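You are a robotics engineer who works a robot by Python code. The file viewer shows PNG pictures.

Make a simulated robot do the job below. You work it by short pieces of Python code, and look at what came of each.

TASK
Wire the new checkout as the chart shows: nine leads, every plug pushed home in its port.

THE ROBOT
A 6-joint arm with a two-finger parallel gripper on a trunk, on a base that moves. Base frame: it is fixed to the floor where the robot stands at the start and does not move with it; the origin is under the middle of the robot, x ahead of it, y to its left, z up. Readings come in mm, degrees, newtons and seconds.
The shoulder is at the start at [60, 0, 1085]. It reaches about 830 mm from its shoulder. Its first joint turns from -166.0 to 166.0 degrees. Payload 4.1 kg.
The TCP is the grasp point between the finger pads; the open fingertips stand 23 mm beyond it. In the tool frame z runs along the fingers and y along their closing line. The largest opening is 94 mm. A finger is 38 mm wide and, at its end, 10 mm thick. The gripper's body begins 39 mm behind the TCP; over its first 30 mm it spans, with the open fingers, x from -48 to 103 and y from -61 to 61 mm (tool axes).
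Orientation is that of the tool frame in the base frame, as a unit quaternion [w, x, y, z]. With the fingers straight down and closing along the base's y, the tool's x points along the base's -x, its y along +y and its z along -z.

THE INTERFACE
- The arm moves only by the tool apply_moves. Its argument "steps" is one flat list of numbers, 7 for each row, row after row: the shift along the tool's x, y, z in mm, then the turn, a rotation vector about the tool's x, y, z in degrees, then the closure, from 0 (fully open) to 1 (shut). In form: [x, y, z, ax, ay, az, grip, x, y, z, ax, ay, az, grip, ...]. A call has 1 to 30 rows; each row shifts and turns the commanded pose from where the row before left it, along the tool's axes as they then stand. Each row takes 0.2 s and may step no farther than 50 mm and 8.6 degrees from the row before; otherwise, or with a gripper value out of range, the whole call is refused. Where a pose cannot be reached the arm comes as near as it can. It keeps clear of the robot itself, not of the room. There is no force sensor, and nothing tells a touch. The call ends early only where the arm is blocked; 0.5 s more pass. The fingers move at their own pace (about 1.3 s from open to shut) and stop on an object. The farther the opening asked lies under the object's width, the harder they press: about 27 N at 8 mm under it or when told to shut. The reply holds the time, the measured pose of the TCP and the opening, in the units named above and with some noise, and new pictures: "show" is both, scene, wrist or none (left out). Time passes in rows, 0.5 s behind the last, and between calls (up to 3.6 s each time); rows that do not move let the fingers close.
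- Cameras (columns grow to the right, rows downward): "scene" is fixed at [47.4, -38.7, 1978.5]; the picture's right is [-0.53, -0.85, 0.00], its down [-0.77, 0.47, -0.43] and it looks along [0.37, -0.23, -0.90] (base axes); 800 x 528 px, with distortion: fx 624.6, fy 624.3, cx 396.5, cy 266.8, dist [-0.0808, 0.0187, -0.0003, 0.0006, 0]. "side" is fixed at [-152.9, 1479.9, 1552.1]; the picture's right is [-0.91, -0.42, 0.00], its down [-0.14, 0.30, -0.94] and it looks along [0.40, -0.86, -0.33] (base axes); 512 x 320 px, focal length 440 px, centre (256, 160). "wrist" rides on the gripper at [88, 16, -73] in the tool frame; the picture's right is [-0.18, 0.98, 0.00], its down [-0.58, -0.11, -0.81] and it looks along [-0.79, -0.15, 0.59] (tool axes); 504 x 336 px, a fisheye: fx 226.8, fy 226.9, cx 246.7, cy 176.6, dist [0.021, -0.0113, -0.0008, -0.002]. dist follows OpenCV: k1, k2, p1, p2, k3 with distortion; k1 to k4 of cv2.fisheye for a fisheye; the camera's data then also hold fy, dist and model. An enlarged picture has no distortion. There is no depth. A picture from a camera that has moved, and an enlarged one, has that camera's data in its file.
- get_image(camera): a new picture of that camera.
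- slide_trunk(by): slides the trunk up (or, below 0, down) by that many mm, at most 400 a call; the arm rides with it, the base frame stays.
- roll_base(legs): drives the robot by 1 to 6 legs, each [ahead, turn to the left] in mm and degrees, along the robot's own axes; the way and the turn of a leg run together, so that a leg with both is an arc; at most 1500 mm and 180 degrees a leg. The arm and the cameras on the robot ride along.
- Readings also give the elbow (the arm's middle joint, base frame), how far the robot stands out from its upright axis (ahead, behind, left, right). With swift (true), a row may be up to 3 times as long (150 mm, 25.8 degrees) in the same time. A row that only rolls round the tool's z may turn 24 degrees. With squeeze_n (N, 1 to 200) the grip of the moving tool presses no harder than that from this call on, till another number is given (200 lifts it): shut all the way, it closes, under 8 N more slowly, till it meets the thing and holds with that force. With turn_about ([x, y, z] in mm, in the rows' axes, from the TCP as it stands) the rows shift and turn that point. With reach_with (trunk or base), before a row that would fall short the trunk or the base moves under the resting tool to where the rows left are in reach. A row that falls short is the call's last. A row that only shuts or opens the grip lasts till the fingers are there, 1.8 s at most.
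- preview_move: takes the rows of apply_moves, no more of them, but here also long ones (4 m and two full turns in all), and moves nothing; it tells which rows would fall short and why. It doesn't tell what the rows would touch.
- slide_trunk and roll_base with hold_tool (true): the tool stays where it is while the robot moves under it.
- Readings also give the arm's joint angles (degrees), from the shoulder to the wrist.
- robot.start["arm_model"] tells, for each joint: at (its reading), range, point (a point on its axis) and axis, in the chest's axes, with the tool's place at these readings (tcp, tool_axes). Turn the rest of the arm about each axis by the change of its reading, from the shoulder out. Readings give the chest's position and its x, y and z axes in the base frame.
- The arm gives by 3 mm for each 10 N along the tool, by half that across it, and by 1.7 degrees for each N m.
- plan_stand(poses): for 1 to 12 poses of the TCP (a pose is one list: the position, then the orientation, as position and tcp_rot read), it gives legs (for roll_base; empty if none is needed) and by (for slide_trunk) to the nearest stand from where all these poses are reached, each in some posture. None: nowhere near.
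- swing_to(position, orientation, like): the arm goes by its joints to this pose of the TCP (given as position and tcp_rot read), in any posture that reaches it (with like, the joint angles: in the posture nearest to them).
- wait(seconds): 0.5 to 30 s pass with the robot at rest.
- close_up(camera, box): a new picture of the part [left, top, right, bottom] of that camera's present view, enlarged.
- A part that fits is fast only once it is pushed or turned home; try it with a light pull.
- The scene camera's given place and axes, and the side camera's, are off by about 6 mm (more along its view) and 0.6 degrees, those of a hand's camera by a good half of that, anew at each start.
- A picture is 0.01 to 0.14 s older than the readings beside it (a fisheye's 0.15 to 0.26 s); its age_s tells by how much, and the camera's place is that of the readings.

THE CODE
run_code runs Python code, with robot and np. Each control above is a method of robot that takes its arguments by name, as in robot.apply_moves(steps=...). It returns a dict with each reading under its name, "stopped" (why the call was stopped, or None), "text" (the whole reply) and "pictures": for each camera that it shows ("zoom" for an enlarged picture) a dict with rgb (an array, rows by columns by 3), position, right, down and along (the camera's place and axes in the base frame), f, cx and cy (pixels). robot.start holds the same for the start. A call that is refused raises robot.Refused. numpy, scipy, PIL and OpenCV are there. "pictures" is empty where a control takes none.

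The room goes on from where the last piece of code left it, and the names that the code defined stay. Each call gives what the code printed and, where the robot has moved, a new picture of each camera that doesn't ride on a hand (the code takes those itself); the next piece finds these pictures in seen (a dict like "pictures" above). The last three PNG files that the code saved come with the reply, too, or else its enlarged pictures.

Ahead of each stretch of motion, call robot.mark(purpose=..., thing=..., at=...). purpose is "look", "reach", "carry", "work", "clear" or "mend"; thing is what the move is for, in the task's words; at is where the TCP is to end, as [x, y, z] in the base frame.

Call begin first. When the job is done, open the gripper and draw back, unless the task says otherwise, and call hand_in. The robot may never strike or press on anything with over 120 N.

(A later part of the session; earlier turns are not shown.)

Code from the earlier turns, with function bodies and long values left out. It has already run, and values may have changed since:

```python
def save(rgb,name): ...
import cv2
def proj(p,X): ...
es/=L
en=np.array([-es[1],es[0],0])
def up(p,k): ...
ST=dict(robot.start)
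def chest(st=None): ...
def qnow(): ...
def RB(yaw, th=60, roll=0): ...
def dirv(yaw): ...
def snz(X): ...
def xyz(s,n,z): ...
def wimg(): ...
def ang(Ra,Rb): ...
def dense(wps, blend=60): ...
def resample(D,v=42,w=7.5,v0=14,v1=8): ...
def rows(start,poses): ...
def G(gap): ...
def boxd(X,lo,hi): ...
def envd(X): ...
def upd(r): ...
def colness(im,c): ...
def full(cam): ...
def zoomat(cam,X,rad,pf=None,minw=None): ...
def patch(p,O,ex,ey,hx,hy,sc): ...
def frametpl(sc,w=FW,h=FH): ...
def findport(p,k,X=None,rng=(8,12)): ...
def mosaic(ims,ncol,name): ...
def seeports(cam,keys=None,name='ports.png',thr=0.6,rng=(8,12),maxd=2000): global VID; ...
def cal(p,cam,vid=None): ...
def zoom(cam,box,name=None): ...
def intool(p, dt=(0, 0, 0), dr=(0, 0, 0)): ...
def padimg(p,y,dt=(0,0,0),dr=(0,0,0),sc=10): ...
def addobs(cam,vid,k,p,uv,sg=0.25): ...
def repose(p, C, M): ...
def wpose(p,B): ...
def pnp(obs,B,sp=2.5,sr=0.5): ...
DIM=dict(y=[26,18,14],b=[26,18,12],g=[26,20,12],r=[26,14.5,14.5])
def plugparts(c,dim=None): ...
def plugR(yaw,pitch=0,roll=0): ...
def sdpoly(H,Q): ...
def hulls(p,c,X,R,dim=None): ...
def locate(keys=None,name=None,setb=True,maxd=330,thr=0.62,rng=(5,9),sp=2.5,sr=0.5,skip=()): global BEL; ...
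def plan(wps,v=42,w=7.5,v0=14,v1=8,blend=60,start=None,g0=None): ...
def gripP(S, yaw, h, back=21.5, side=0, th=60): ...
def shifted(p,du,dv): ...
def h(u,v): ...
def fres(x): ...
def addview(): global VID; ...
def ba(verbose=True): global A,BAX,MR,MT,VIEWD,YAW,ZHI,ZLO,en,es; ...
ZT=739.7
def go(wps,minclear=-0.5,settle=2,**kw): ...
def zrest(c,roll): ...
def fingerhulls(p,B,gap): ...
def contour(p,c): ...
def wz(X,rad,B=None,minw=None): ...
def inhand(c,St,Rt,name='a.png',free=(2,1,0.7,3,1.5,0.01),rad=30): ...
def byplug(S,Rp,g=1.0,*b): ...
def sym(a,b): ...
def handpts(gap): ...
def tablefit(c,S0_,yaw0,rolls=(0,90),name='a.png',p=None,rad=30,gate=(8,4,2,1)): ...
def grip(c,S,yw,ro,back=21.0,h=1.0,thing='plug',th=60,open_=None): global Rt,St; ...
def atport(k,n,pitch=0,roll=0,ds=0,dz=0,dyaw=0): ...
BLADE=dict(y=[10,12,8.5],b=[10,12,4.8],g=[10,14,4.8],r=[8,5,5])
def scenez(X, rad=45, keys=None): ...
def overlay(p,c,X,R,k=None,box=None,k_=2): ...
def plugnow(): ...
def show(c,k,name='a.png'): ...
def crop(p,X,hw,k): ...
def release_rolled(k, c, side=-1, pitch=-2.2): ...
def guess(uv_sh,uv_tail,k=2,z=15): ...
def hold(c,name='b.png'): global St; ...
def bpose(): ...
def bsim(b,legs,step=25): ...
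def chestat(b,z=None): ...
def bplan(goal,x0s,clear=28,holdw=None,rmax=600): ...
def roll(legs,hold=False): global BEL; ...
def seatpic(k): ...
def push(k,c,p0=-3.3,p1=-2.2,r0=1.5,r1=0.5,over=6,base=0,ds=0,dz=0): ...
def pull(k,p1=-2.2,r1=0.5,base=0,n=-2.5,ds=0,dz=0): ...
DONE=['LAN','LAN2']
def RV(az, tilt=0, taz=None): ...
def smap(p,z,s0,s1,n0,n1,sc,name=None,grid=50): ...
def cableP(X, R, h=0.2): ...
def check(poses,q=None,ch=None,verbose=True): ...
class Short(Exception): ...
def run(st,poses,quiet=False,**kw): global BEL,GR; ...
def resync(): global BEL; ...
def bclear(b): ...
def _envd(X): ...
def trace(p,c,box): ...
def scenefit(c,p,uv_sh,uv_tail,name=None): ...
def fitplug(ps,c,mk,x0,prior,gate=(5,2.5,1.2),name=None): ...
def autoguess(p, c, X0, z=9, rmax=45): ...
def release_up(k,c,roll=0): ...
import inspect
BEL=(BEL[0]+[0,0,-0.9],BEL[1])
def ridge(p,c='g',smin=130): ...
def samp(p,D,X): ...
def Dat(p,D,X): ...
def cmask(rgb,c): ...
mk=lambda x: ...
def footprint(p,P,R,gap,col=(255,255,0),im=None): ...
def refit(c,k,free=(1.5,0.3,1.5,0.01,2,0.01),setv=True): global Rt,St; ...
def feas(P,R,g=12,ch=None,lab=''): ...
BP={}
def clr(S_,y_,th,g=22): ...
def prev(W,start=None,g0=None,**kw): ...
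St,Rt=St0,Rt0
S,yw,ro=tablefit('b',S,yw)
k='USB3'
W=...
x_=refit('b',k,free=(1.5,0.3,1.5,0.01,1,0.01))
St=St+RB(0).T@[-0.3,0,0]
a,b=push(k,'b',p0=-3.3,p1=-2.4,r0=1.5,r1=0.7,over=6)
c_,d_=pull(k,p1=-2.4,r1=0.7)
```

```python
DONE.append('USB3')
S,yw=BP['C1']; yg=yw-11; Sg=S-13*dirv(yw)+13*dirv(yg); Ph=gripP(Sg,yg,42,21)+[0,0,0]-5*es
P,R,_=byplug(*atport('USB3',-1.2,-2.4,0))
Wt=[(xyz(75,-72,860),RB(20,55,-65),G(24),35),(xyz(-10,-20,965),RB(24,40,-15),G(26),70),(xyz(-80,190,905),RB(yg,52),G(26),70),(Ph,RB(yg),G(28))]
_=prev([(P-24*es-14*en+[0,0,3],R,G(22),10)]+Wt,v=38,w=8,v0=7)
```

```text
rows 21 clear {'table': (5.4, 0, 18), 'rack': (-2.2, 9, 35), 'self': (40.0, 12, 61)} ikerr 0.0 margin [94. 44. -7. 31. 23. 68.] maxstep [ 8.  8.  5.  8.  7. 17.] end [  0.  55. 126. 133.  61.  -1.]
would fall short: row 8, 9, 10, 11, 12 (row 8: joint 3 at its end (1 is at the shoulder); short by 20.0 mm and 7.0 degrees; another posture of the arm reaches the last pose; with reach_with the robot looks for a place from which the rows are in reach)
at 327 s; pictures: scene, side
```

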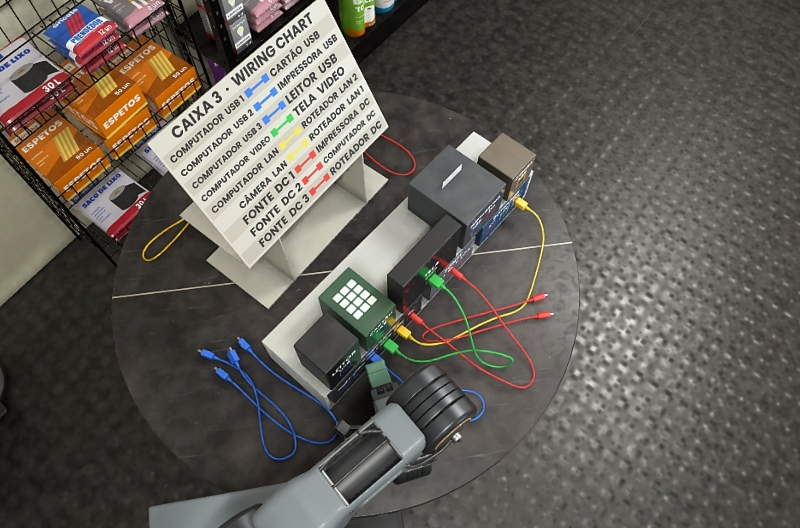

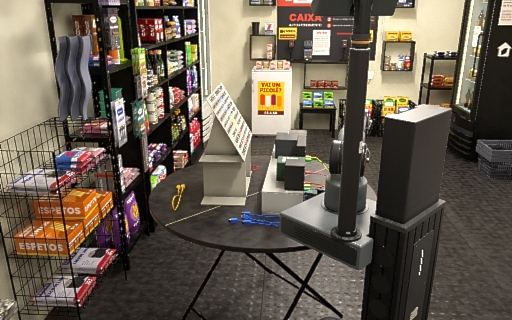

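```python
import time
def mkw(v,g,b=60): return (xyz(*v[:3]),RB(v[3],v[4],v[5]),g,b)
def pathopt(pre,mids,post,g,start=None,q0=None,clear=18,marg=8,extra=None,iters=260,sig=(14,14,14,6,6,8),b=60,seed=0,skipn=(1,2)):
    rs=np.random.RandomState(seed); start=start or BEL; q0=qnow() if q0 is None else q0; C,CR=chest()
    def cost(M):
        W=pre+[mkw(v,g,b) for v in M]+post
        st,poses=plan(W,v=36,w=8,v0=36,v1=36,start=start)
        D=[(start[0],start[1])]+[(p[0],p[1]) for p in poses]
        L=sum(max(np.linalg.norm(D[i+1][0]-D[i][0]),4.5*ang(D[i][1],D[i+1][1]))+0.3*np.linalg.norm(D[i+1][0]-D[i][0]) for i in range(len(D)-1))
        q=q0; pen=0
        for i,po in enumerate(poses):
            qs,worst,mar,e=check([po],q=q,verbose=False); dq=np.abs(qs[0]-q).max(); q=qs[0]
            pen+=8*max(0,marg-mar)+20*e+3*max(0,dq-14)
            if skipn[0]<=i<len(poses)-skipn[1]: pen+=4*sum(max(0,clear-v[0]) for v in worst.values())
            if extra: pen+=extra(po)
        return L+pen,pen
    M=np.array(mids,float); best,pen=cost(M); s=1.0
    for it in range(iters):
        M2=M+rs.randn(*M.shape)*np.array(sig)*s*(rs.rand(*M.shape)<0.45); c2,p2=cost(M2)
        if c2<best: M,best,pen=M2,c2,p2; s=min(1.6,s*1.25)
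        else: s=max(0.3,s*0.96)
    print('cost %.0f pen %.0f'%(best,pen),np.round(M).tolist()); return [mkw(v,g,b) for v in M]
t0=time.time()
pre=[(P-24*es-14*en+[0,0,3],R,G(22),10)]; post=[(Ph,RB(yg),G(28))]
Wm=pathopt(pre,[(70,-75,850,35,55,-55),(-15,-10,900,55,45,-10),(-85,150,880,38,45,0)],post,G(26),iters=200,skipn=(2,1))
print(time.time()-t0); _=prev(pre+Wm+post,v=38,w=8,v0=7)
```

```text
cost 1051 pen 245 [[30.0, -61.0, 809.0, 61.0, 46.0, -47.0], [-60.0, -32.0, 832.0, 58.0, 55.0, -22.0], [-84.0, 163.0, 883.0, 34.0, 41.0, 5.0]]
34.39166975021362
rows 21 clear {'table': (5.3, 0, 18), 'rack': (9.0, 13, 42), 'self': (16.0, 10, 20)} ikerr 0.0 margin [96. 44.  3. 31. 23. 68.] maxstep [ 9.  7.  4. 11.  7. 12.] end [  0.  55. 126. 133.  61.  -1.]
every row is in reach
at 327 s; pictures: scene, side
```

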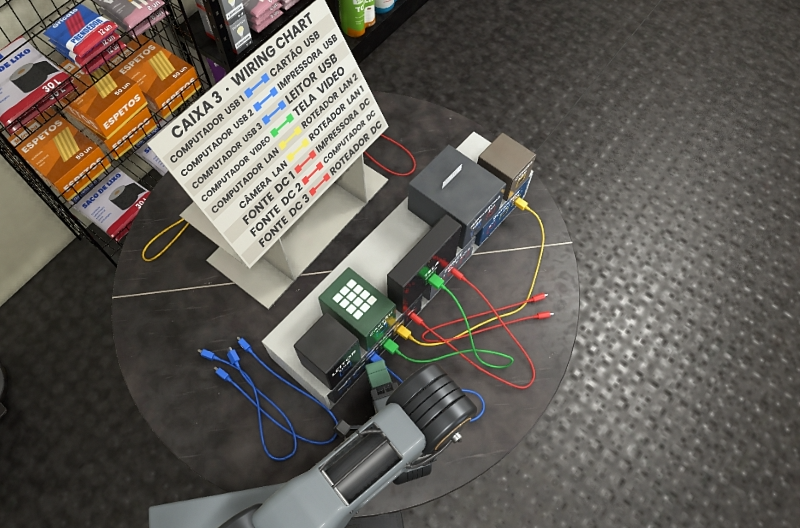

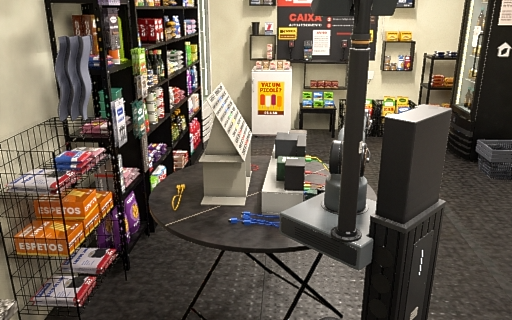

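```python
Wh=pathopt(pre,[(75,-75,865,35,45,-50),(-20,-15,985,70,25,0),(-85,160,915,38,35,0)],post,G(26),iters=300,skipn=(2,1),clear=22,marg=10)
_=prev(pre+Wh+post,v=38,w=8,v0=7)
```

```text
cost 1012 pen 31 [[45.0, -94.0, 831.0, 51.0, 42.0, -40.0], [-48.0, -14.0, 1003.0, 78.0, 40.0, -0.0], [-90.0, 186.0, 924.0, 32.0, 38.0, 16.0]]
rows 24 clear {'table': (5.4, 0, 18), 'rack': (11.0, 0, 35), 'self': (35.3, 4, 52)} ikerr 0.0 margin [93. 44. 10. 31. 23. 68.] maxstep [ 7.  8.  3. 19.  7. 19.] end [  0.  55. 126. 133.  61.  -1.]
every row is in reach
at 327 s; pictures: scene, side
```

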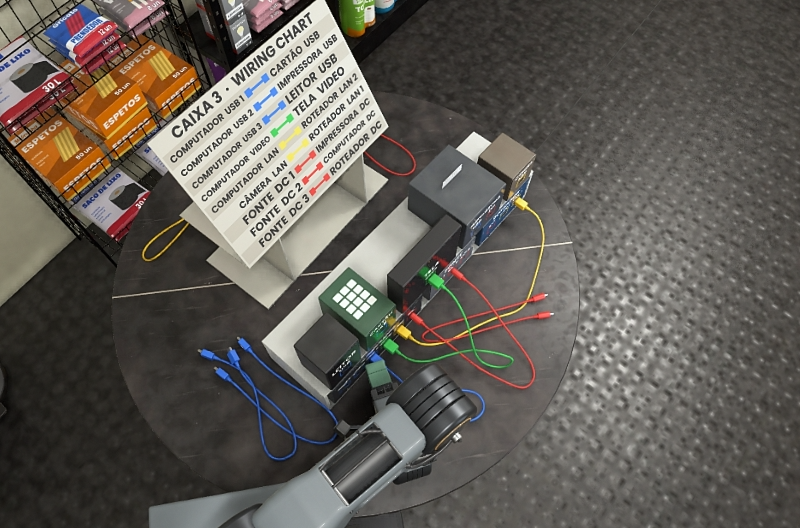

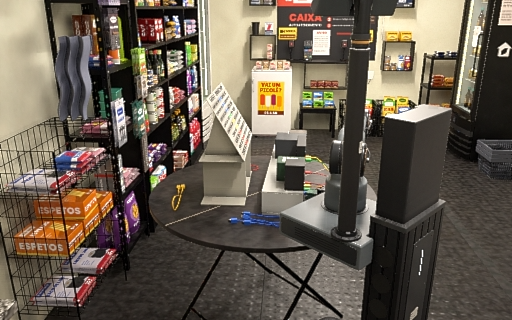

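```python
W=release_rolled('USB3','b',side=-1,pitch=-2.4)+Wh+post
robot.mark(purpose='reach',thing='plug of the top blue lead at the left',at=list(Ph))
go(W,v=38,w=7.5,v0=7,minclear=-1)
resync(); save(wimg()['rgb'],'w.png')
S,yw,ro=tablefit('b',S,yw,rad=45); print(snz(S),yw,ro)
m=smap(cal(zoom('scene',[180,250,600,528]),'scene'),ZT+3,-200,450,-320,300,1.6,'h.png')
```

```text
rows 25 clear {'table': (5.0, 0, 18), 'rack': (10.1, 0, 35), 'self': (35.3, 4, 52)} ikerr 0.0 margin [93. 44. 10. 31. 23. 68.] maxstep [ 7.  8.  3. 19.  7. 18.] end [ -0.  55. 126. 133.  61.  -1.]
aim [574.41  87.96 809.65] off [-0.68 -0.51  0.87] rot 0.52 gap 28.5 q [  0.3  54.4 126.4 132.2  60.6  -0.4] t 333.4
roll 0 [604.7   98.3   34.84] err 0.32 141
roll 90 [602.18  99.42  38.22] err 0.14 173
[-89.47 282.28 748.55] 38.21958394717974 90
at 333 s; pictures: scene, side, w.png, a.png, h.png
```

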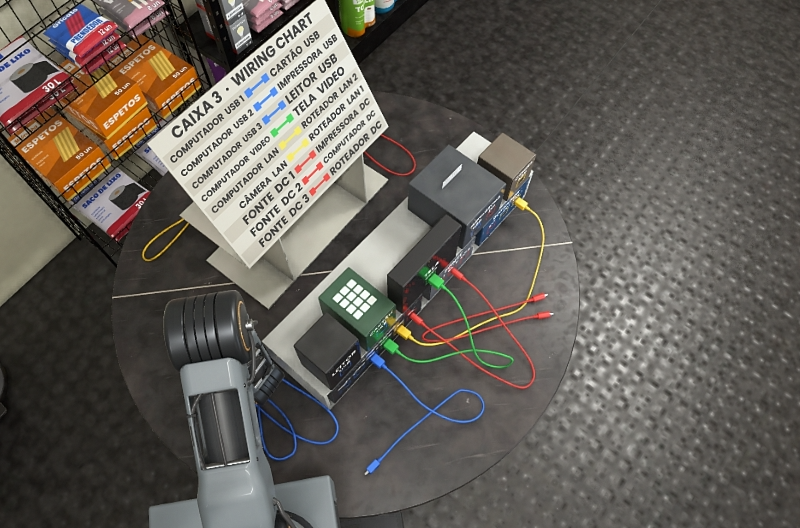

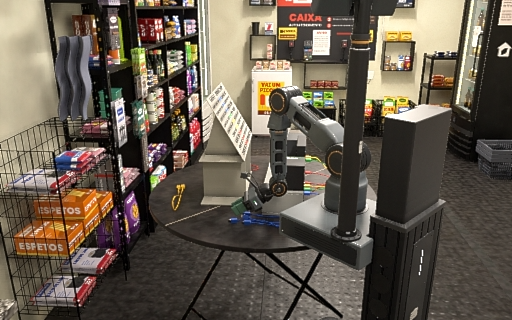

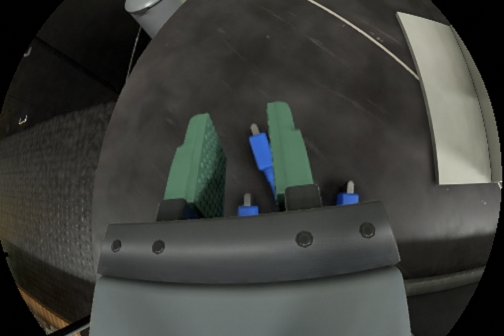

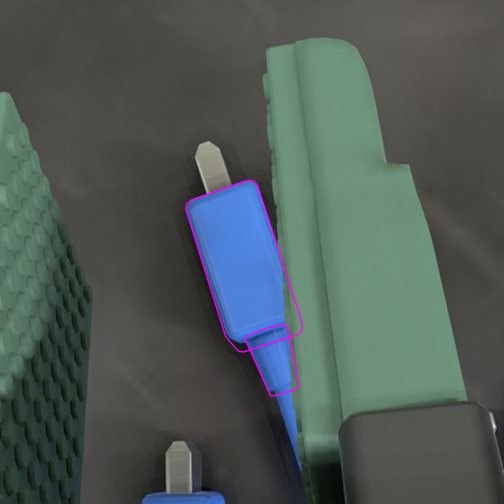

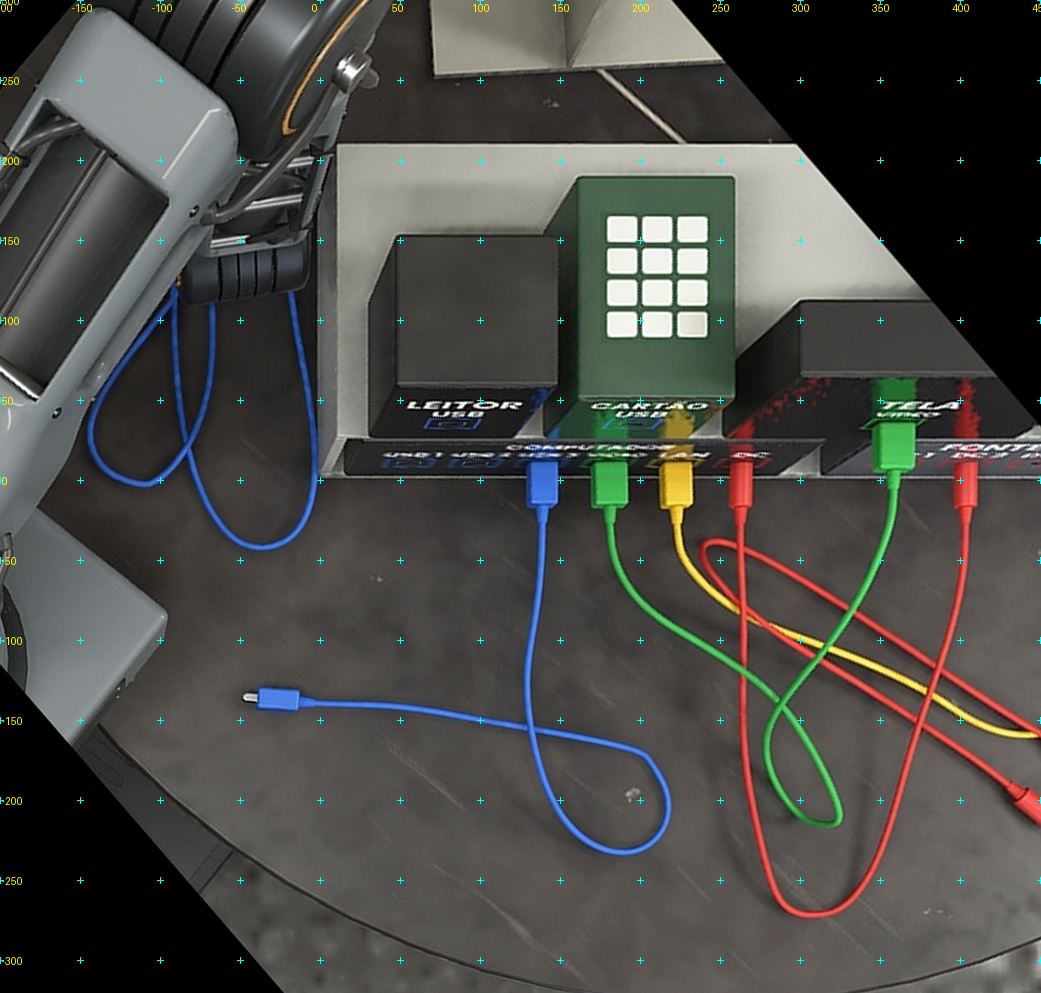

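```python
yg=yw-11.5; Sg=S-14*dirv(yw)+14*dirv(yg)
grip('b',Sg,yg,90,back=20.8,h=2.0,thing='plug of the top blue lead at the left',open_=24)
hold('b'); St[1]=0; print(St)
k='USB2'
pre=[(BEL[0]+[0,0,50]-8*es,BEL[1],1.0,25)]
post=[byplug(*atport(k,-42,-4,12,dz=22,ds=-4,dyaw=8),1.0,20),byplug(*atport(k,-17,-3.5,2))]
def plugclear(po):
    X=po[0]+po[1]@St; R_=po[1]@Rt; d=_envd(np.array([X+R_[:,0]*10])); return 4*max(0,min(25,-snz(X)[1]-12 if snz(X)[0]>30 else 25)-d['rack'][0])
Wh=pathopt(pre,[(-90,186,924,32,38,10),(-48,-14,1003,78,40,0),(30,-94,850,51,45,-45)],post,1.0,iters=250,skipn=(2,2),clear=22,marg=10,extra=plugclear)
_=prev(pre+Wh+post,v=30,w=7,v0=7,v1=4)
```

```text
rows 5 clear {'table': (2.0, 4, 0), 'rack': (11.6, 4, 56)} ikerr 0.0 margin [163.  56.  22.  31.  53. 169.] maxstep [0. 2. 1. 0. 0. 1.] end [  1.  62. 121. 133.  62.  -3.]
aim [575.8   83.02 769.65] off [0.83 1.95 1.52] rot 0.26 gap 24.3 q [  0.5  62.3 121.2 133.6  62.8  -3. ] t 334.7
aim [575.8   83.02 769.65] off [0.93 1.89 1.59] rot 0.28 gap 11.9 q [  0.5  62.3 121.2 133.7  62.8  -3. ] t 335.9
in hand: fwd,left,up,yaw,pitch,roll [ 0.45 -0.48 -0.1  -0.   -0.    0.  ] err 0.19 195 shoulder [ 31.67  -0.48 -21.21]
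[-2.53  0.   38.03]
cost 993 pen 24 [[-62.0, 179.0, 936.0, 38.0, 35.0, -0.0], [-36.0, 0.0, 1017.0, 81.0, 44.0, -10.0], [26.0, -85.0, 870.0, 56.0, 45.0, -47.0]]
rows 28 clear {'table': (7.1, 27, 18), 'rack': (17.1, 0, 56), 'self': (21.9, 21, 52)} ikerr 0.0 margin [91. 44. 10. 31. 24. 65.] maxstep [ 6.  7.  4. 15.  8. 12.] end [  67.   74.  124.  105.   91. -107.]
every row is in reach
at 336 s; pictures: scene, side, b.png
```

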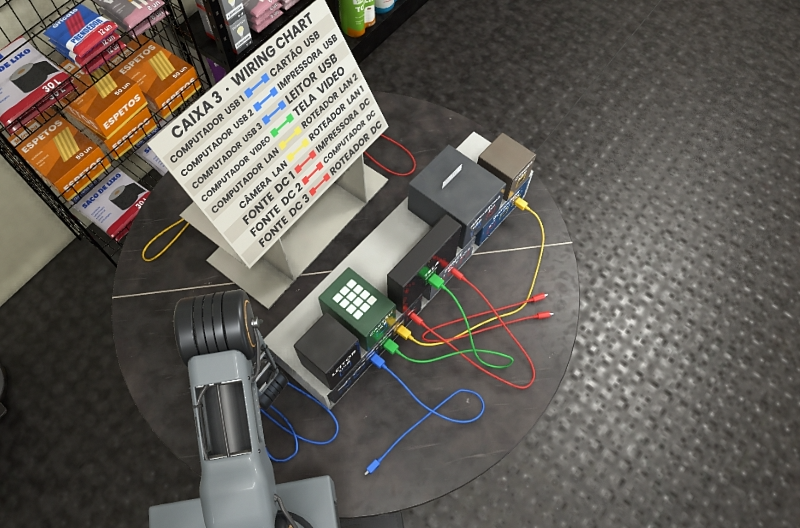

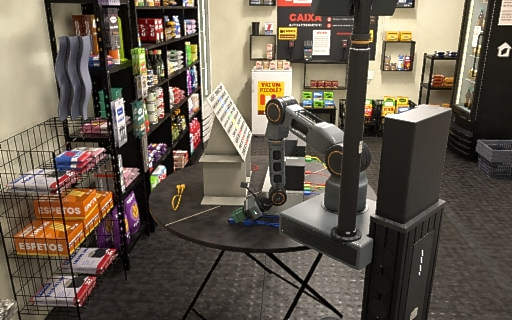

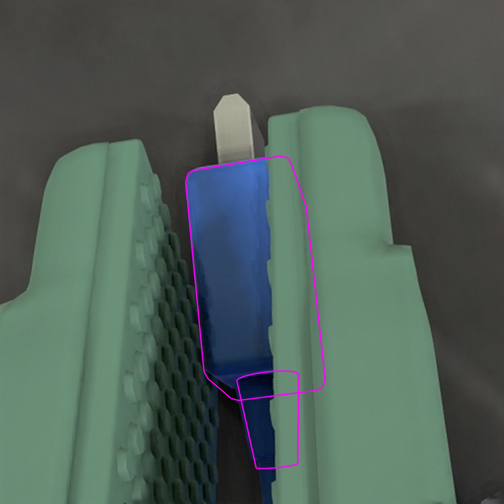

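```python
robot.mark(purpose='carry',thing='blue plug to COMPUTADOR USB2',at=list(post[-1][0]))
mid=(xyz(-58,120,968),RB(50,38,-3),1.0)
go(pre+[Wh[0],mid],v=22,w=7,v0=7,v1=10,settle=1)
pd_=cal(zoom('side',[205,150,315,240]),'side'); save(cv2.resize(pd_['rgb'],None,fx=2,fy=2),'h.png'); save(wimg()['rgb'],'w.png')
```

```text
rows 13 clear {'table': (12.9, 0, 0), 'rack': (16.4, 0, 56)} ikerr 0.0 margin [146.  58.   8.  31.  53. 128.] maxstep [ 3.  6.  3. 12.  6. 10.] end [ 18.  12. 139.  61.  45.  39.]
aim [457.37  19.7  968.  ] off [ 0.76 -0.18  0.24] rot 0.55 gap 11.9 q [ 18.3  11.7 138.8  61.8  44.6  38.8] t 339.0
at 340 s; pictures: scene, side, h.png, w.png
```

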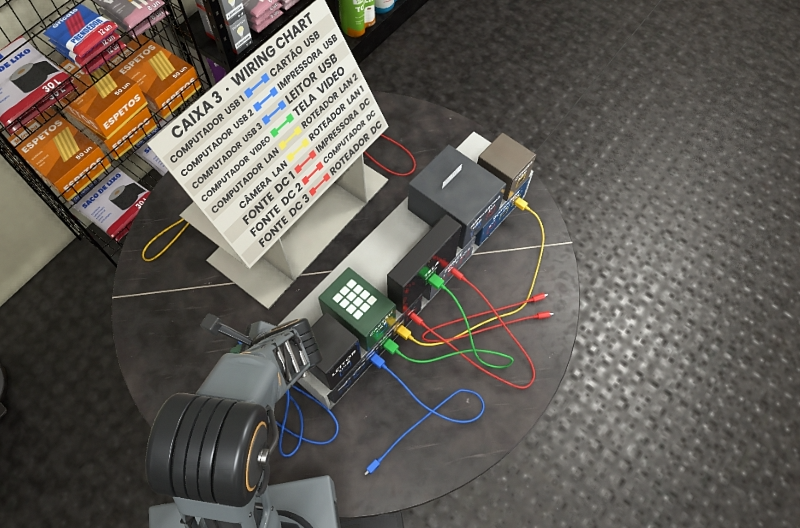

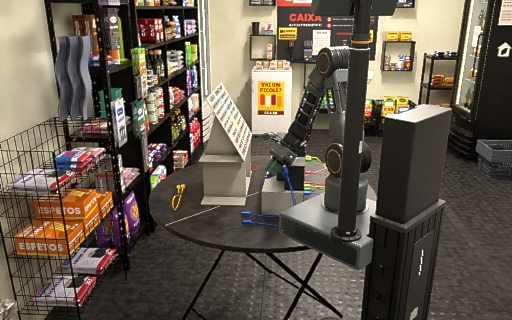

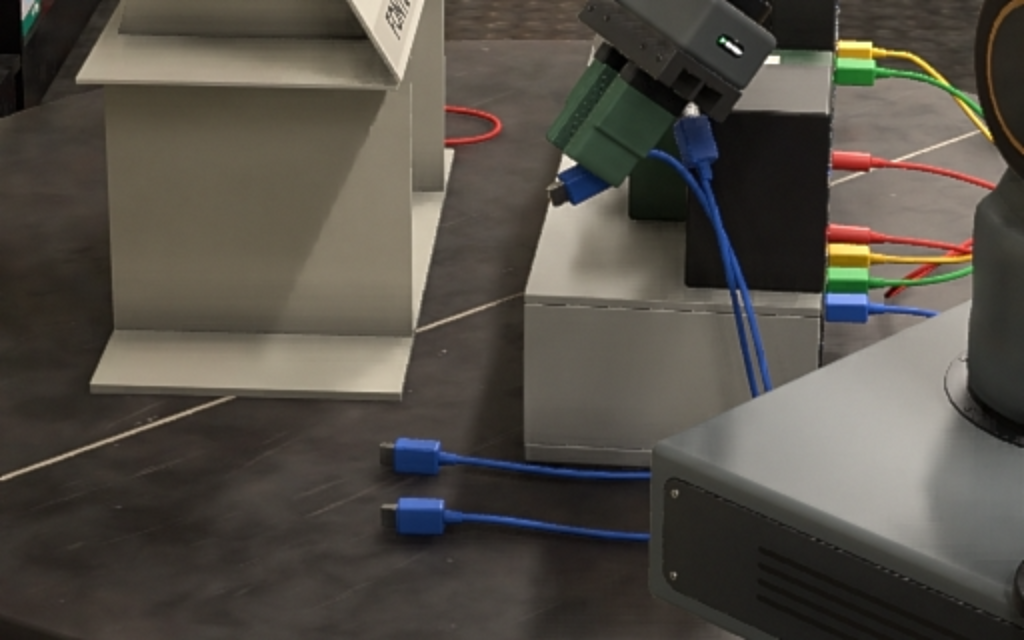

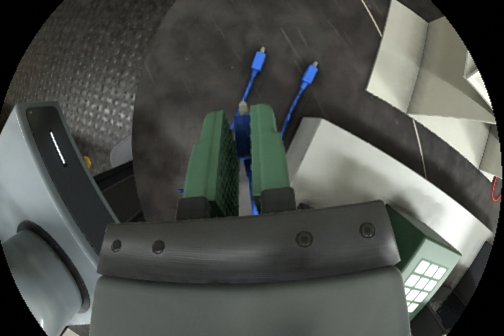

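```python
pd_=cal(zoom('side',[262,158,310,204]),'side'); a=cv2.resize(pd_['rgb'],None,fx=2,fy=2,interpolation=cv2.INTER_CUBIC)
a=np.clip(255*(a/255.)**0.7,0,255).astype(np.uint8)
b=zoom('scene',[255,360,350,465])['rgb']
mosaic([a,b],2,'h.png')
```

```text
at 340 s; pictures: none, as the robot has not moved
```

```python
save(a,'h.png'); save(b,'g.png')
```

```text
at 340 s; pictures: h.png, g.png
```

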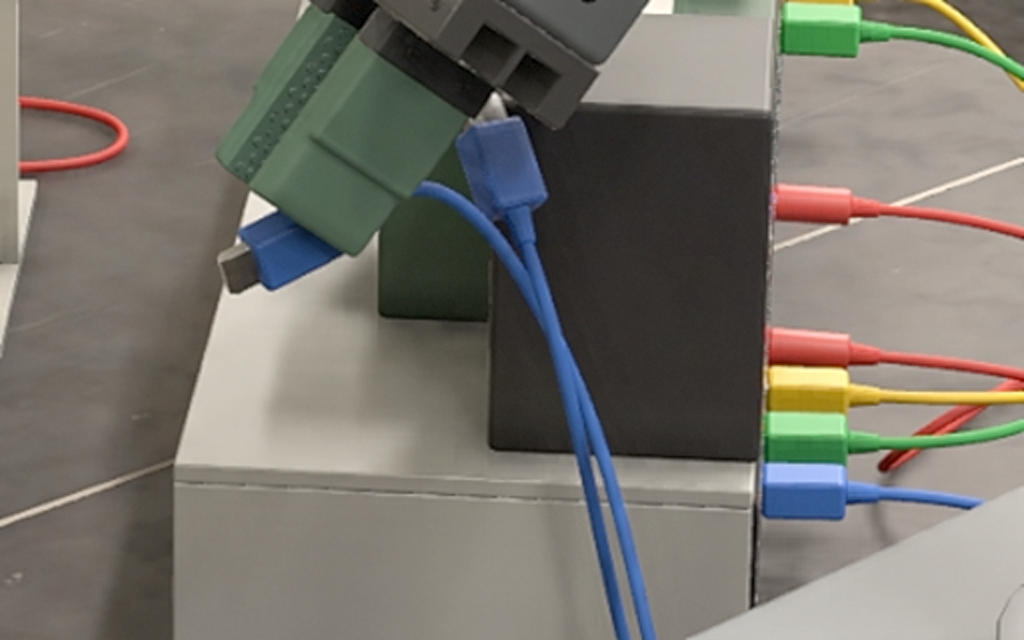

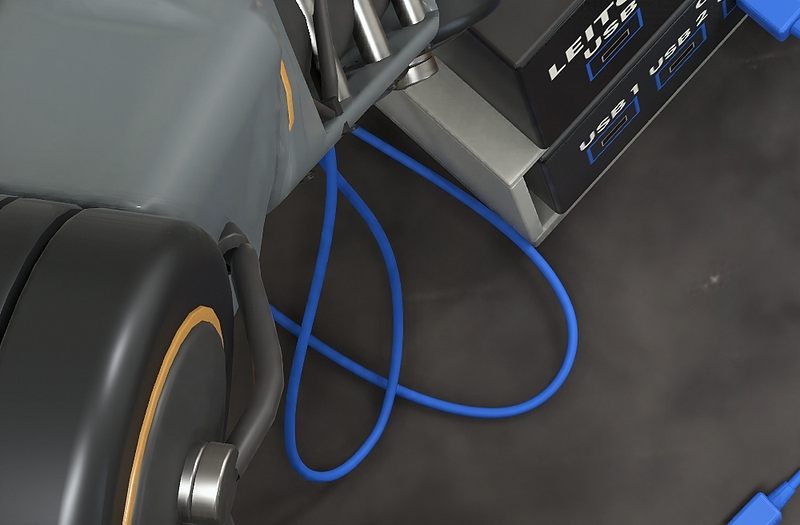

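```python
tgt=(xyz(-92,185,1075),RB(42,38,0),1.0)
robot.mark(purpose='mend',thing='blue lead: let its twisted partner plug slide off',at=list(tgt[0]))
go([tgt],v=12,w=7,v0=5,v1=4,settle=2)
pd_=cal(zoom('side',[205,125,335,240]),'side'); save(cv2.resize(pd_['rgb'],None,fx=2,fy=2),'h.png'); save(wimg()['rgb'],'w.png')
```

```text
rows 13 clear {'rack': (37.8, 0, 50)} ikerr 0.0 margin [146.  81.   8. 103.  68.  93.] maxstep [1. 2. 1. 1. 0. 3.] end [  4.  -3. 132.  51.  47.  79.]
aim [ 508.81   72.   1075.  ] off [-0.41  0.2   1.27] rot 0.57 gap 11.9 q [  4.3  -3.2 132.1  51.5  46.8  77.8] t 342.6
at 343 s; pictures: scene, side, h.png, w.png
```

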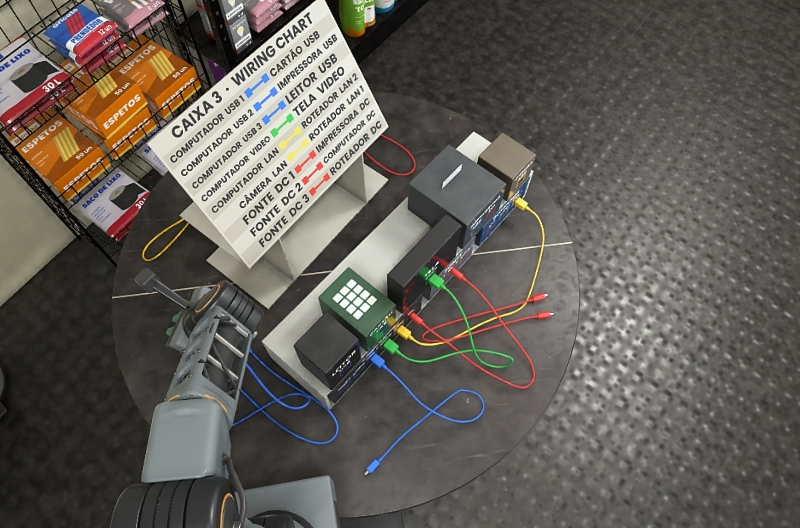

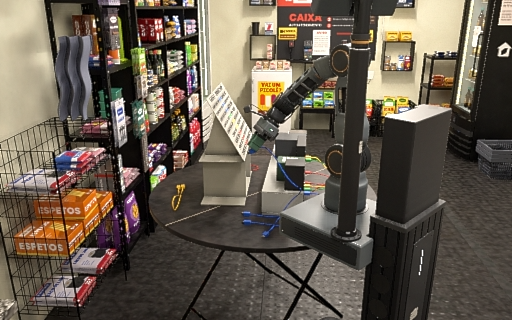

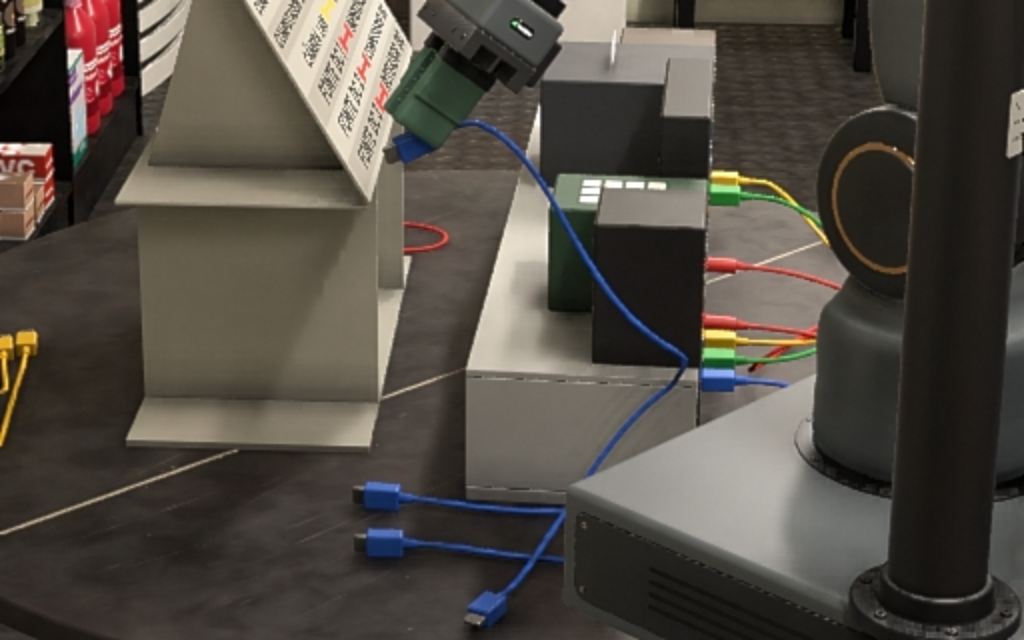

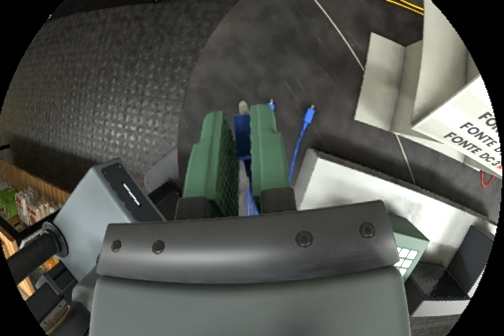

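```python
St=St+RB(0).T@[0.3,0,-0.9]
post=[byplug(*atport(k,-42,-4,12,dz=22,ds=-4,dyaw=8),1.0,20),byplug(*atport(k,-17,-3.5,2))]
Wh=pathopt([],[(-45,-10,1025,81,44,-10),(26,-95,870,56,45,-47)],post,1.0,iters=150,skipn=(0,2),clear=24,marg=10,extra=plugclear)
_=prev(Wh+post,v=28,w=7,v0=7,v1=4)
robot.mark(purpose='carry',thing='blue plug to COMPUTADOR USB2',at=list(post[-1][0]))
go(Wh+post,v=28,w=7,v0=7,v1=4)
locate(skip=DONE+['DC1'],rng=(9,14)); locate(skip=DONE+['DC1']); show('b',k)
pd_=cal(zoom('side',[205,125,335,240]),'side'); save(cv2.resize(pd_['rgb'],None,fx=2,fy=2),'h.png'); save(wimg()['rgb'],'w.png')
```

```text
cost 733 pen 6 [[-50.0, 15.0, 1036.0, 77.0, 52.0, -11.0], [31.0, -99.0, 901.0, 64.0, 41.0, -50.0]]
rows 22 clear {'table': (7.2, 21, 18), 'rack': (18.9, 21, 35), 'self': (23.3, 16, 52)} ikerr 0.0 margin [90. 44. 10. 59. 24. 65.] maxstep [ 6.  6.  2.  7.  6. 11.] end [  67.   74.  124.  105.   91. -107.]
every row is in reach
rows 22 clear {'table': (7.2, 21, 18), 'rack': (18.9, 21, 35), 'self': (23.3, 16, 52)} ikerr 0.0 margin [90. 44. 10. 59. 24. 65.] maxstep [ 6.  6.  2.  7.  6. 11.] end [  67.   74.  124.  105.   91. -107.]
aim [ 334.83 -150.57  792.03] off [1.1  1.32 0.68] rot 0.23 gap 11.9 q [  66.3   73.9  124.4  105.8   90.9 -107.5] t 347.6
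locate 4 shift s,n,z [-2.68  1.18  0.35] rot [-0.04 -0.06 -0.33] res 0.02 0.04 sd [0.21 0.19 0.16]
locate 4 shift s,n,z [-0.11 -0.04  0.02] rot [0.03 0.01 0.01] res 0.01 0.02 sd [0.21 0.19 0.15]
shoulder from port s,n,z [ -2.61 -15.97   0.71] scene reg [[0.1, 1.2], [0.1, 1.3]]
at 348 s; pictures: scene, side, a.png, h.png, w.png
```

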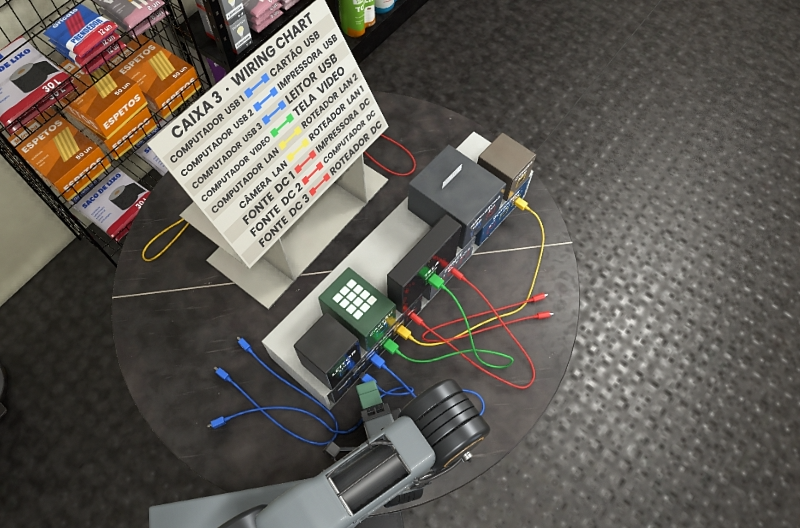

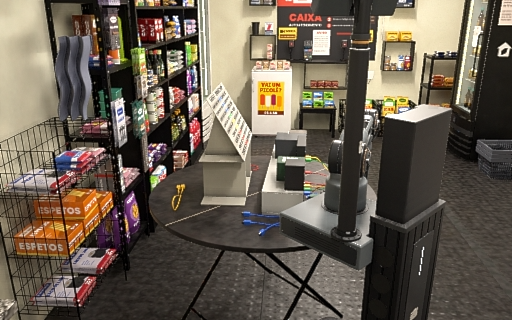

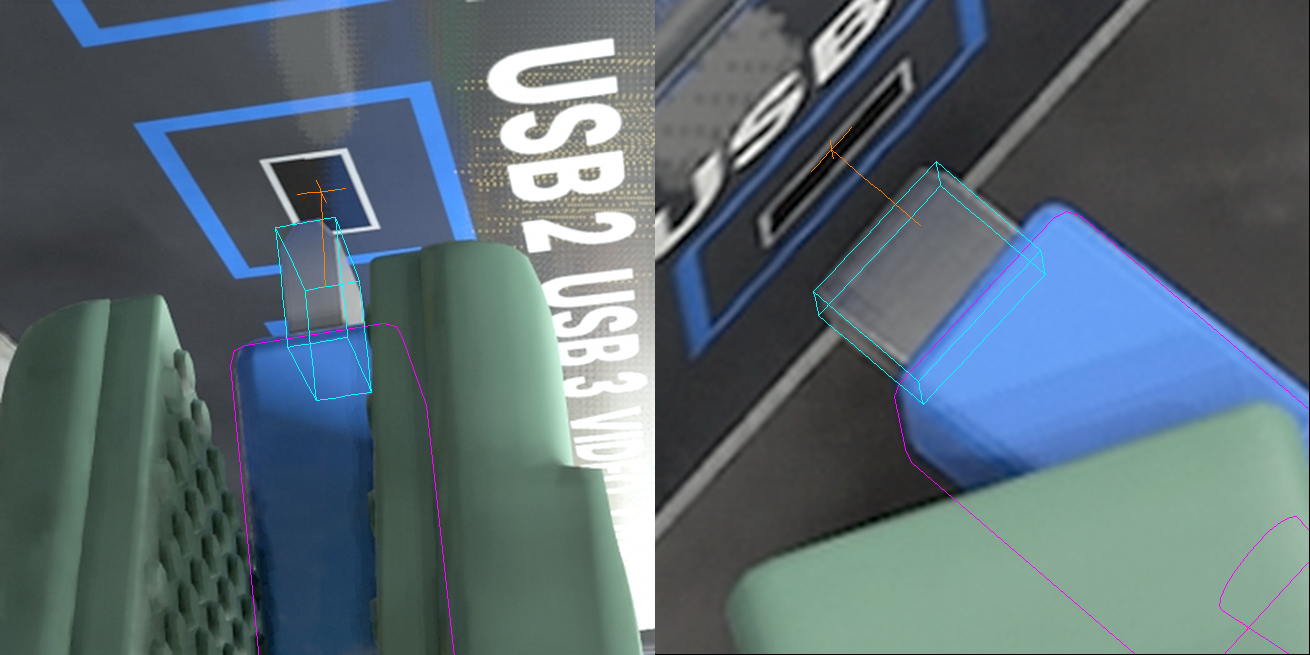

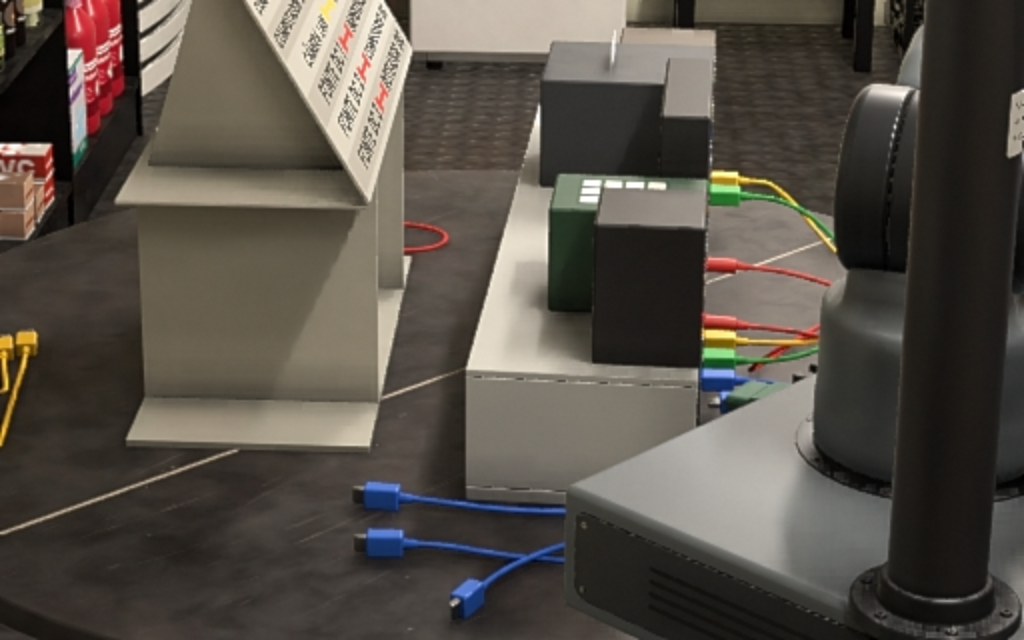

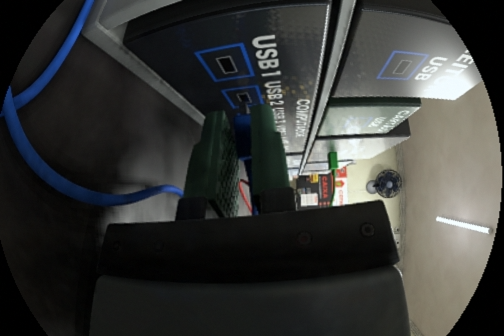

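```python
x_=refit('b',k,free=(1.5,0.3,1.5,0.01,3,0.01)); St=St+RB(0).T@[-0.3,0,0]; show('b',k,'b.png')
```

```text
refit fwd,left,up,yaw,pitch,roll [ 0.31 -0.4  -0.73  0.   -2.23  0.  ] err 0.20 263
shoulder from port s,n,z [ -1.87 -15.94   1.08] scene reg [[0.2, 1.4], [0.2, 1.5]]
at 348 s; pictures: b.png
```

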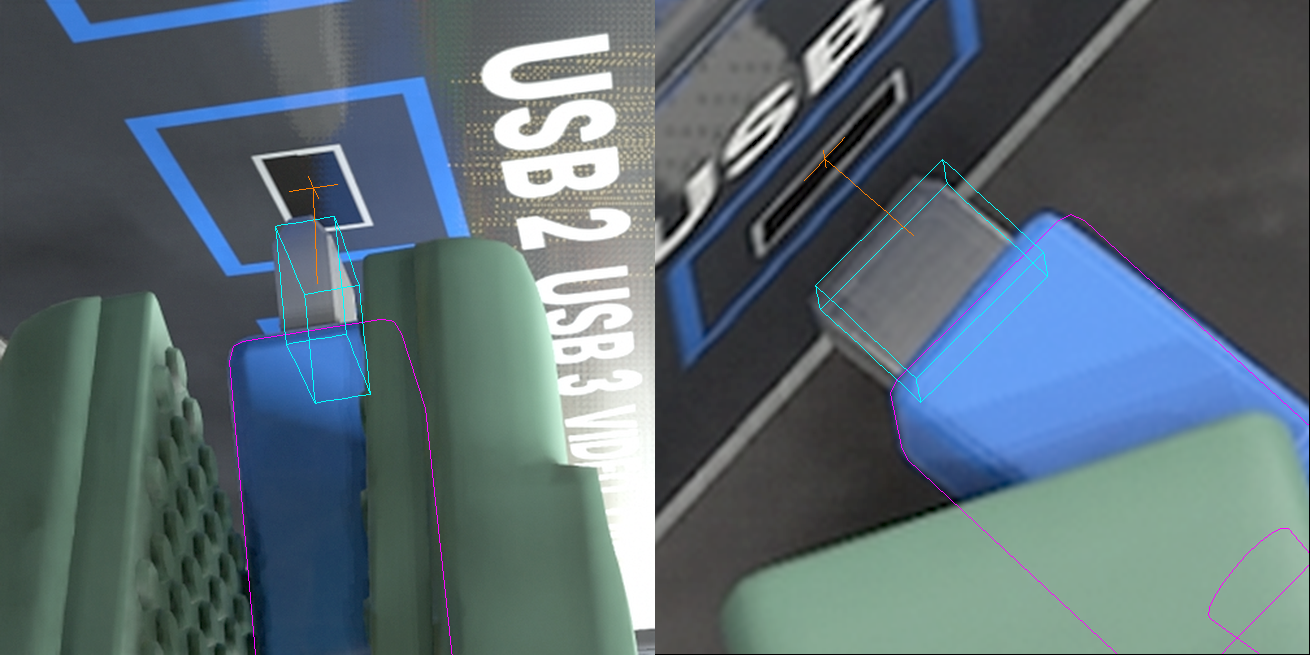

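```python
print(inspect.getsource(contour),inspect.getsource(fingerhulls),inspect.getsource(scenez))
def refit(c,k,free=(1.5,0.3,1.5,0.01,3,0.01),setv=True,x0=np.zeros(6)):
    global St,Rt
    X,R=plugnow(); pw=wz(X+R@[-8,0,0],26); ps=up(scenez(X),2); Lv=RB(0).T
    ps['hide']=fingerhulls(ps,BEL,ST['finger_gap'])
    def loc(x): return St+Lv@x[:3],Lv@plugR(x[3],x[4],x[5])@Lv.T@Rt
    def mk(x): a,b=loc(x); return BEL[0]+BEL[1]@a,BEL[1]@b,None
    x,e,n,ims=fitplug([pw,ps],c,mk,x0,free,gate=(1.6,1.0,0.6))
    print('refit fwd,left,up,yaw,pitch,roll',x,'err %.2f'%e,n)
    if setv: St,Rt=loc(x)
    return x,ps
def adj(fwd=0,left=0,up_=0,pitch=0):
    global St,Rt
    Lv=RB(0).T; St=St+Lv@[fwd,left,up_]; Rt=Lv@plugR(0,pitch,0)@Lv.T@Rt
adj(0.2,0.1,0.5,4.8); show('b',k,'b.png')
x_,ps=refit('b',k,setv=False)
im=ps['rgb'].copy()
for u in contour(ps,'b'): cv2.circle(im,tuple(int(t) for t in u),2,(255,255,0),-1)
uv=proj(ps,plugnow()[0])[0].astype(int); save(im[max(0,uv[1]-250):uv[1]+250,max(0,uv[0]-250):uv[0]+250],'a.png')
```

```text
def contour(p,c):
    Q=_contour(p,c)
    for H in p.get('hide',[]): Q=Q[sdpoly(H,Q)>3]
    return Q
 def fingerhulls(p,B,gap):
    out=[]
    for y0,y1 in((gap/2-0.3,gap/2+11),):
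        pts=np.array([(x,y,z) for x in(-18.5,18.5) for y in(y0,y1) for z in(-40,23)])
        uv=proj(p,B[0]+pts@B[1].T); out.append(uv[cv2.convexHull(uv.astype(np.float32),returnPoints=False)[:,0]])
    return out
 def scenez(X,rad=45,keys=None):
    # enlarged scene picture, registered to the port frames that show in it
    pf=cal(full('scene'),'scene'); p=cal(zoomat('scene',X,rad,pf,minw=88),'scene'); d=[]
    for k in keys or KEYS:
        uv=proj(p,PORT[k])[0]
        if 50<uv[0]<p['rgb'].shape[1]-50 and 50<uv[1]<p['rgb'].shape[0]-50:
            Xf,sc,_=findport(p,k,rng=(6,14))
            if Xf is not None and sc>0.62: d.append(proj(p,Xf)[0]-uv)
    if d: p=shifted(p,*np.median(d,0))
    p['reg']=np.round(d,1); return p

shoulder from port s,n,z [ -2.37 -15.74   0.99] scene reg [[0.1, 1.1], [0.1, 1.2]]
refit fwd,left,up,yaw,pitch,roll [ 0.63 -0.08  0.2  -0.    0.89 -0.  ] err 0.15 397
at 348 s; pictures: b.png, a.png
```

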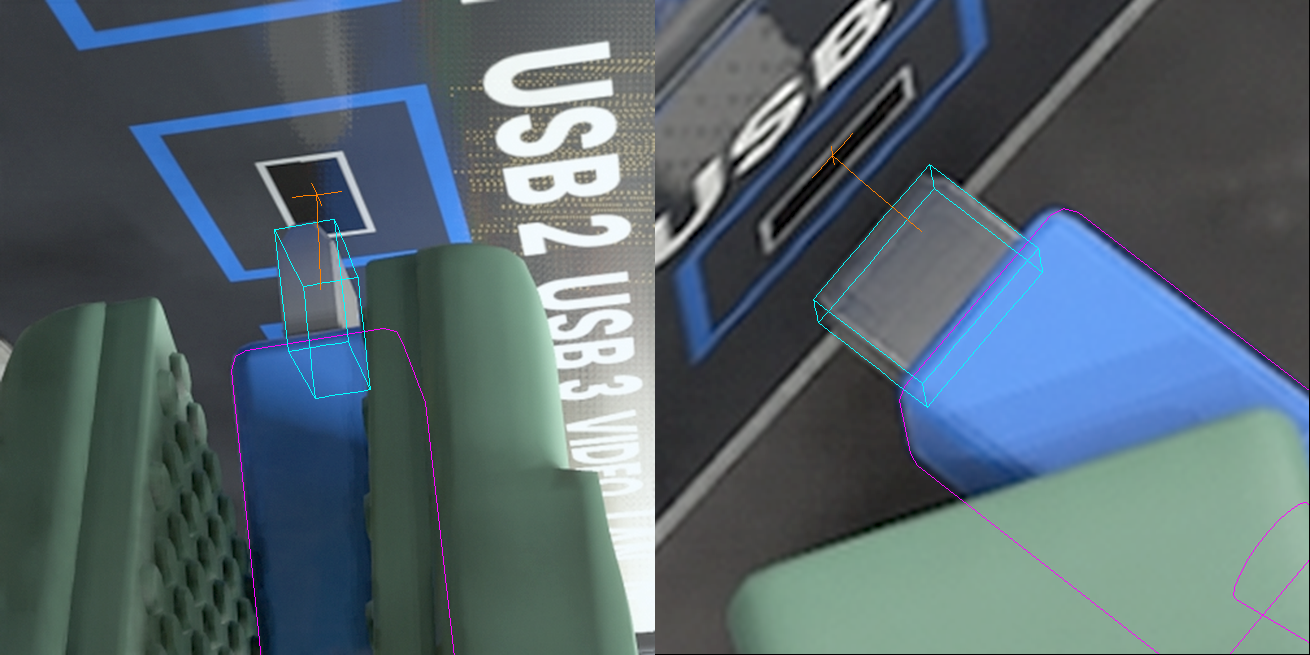

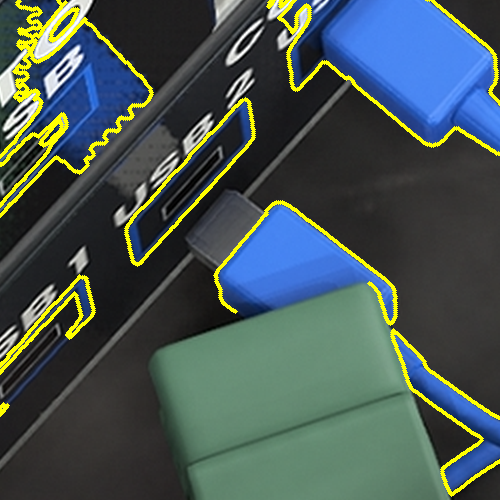

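```python
adj(0.3,0,0.2,0.5)
a,b=push(k,'b',p0=-3.3,p1=-2.4,r0=1.5,r1=0.7,over=6)
c_,d_=pull(k,p1=-2.4,r1=0.7)
mosaic([a,b,c_,d_],2,'a.png')
pb=cal(zoom('scene',[190,325,370,480]),'scene'); m=smap(pb,ZT+9,-220,60,-80,280,2.6,'g.png')
```

```text
rows 8 clear {'table': (4.2, 7, 18), 'rack': (-4.8, 7, 35), 'self': (35.2, 7, 56)} ikerr 0.0 margin [98. 42. 22. 50. 19. 62.] maxstep [1. 0. 0. 2. 1. 1.] end [  60.   76.  125.  114.   96. -110.]
aim [ 356.79 -141.65  790.52] off [-5.54 -2.95  0.72] rot 0.58 gap 11.9 q [  61.3   75.7  125.2  113.2   96.  -109.9] t 349.7
lag s,n,z -0.43394446900617634 -6.613526063858362 1.0886135037118265
rows 4 clear {'table': (4.2, 3, 18), 'rack': (-2.3, 0, 35), 'self': (35.0, 0, 56)} ikerr 0.0 margin [102.  42.  22.  51.  19.  62.] maxstep [1. 0. 0. 1. 0. 0.] end [  62.   76.  125.  112.   96. -110.]
aim [ 348.7  -144.26  790.52] off [ 1.45 -0.51  0.64] rot 0.48 gap 11.9 q [  62.1   75.7  124.7  111.7   95.5 -109.5] t 351.0
came back by 1.2775097267039128
at 351 s; pictures: scene, side, a.png, g.png
```

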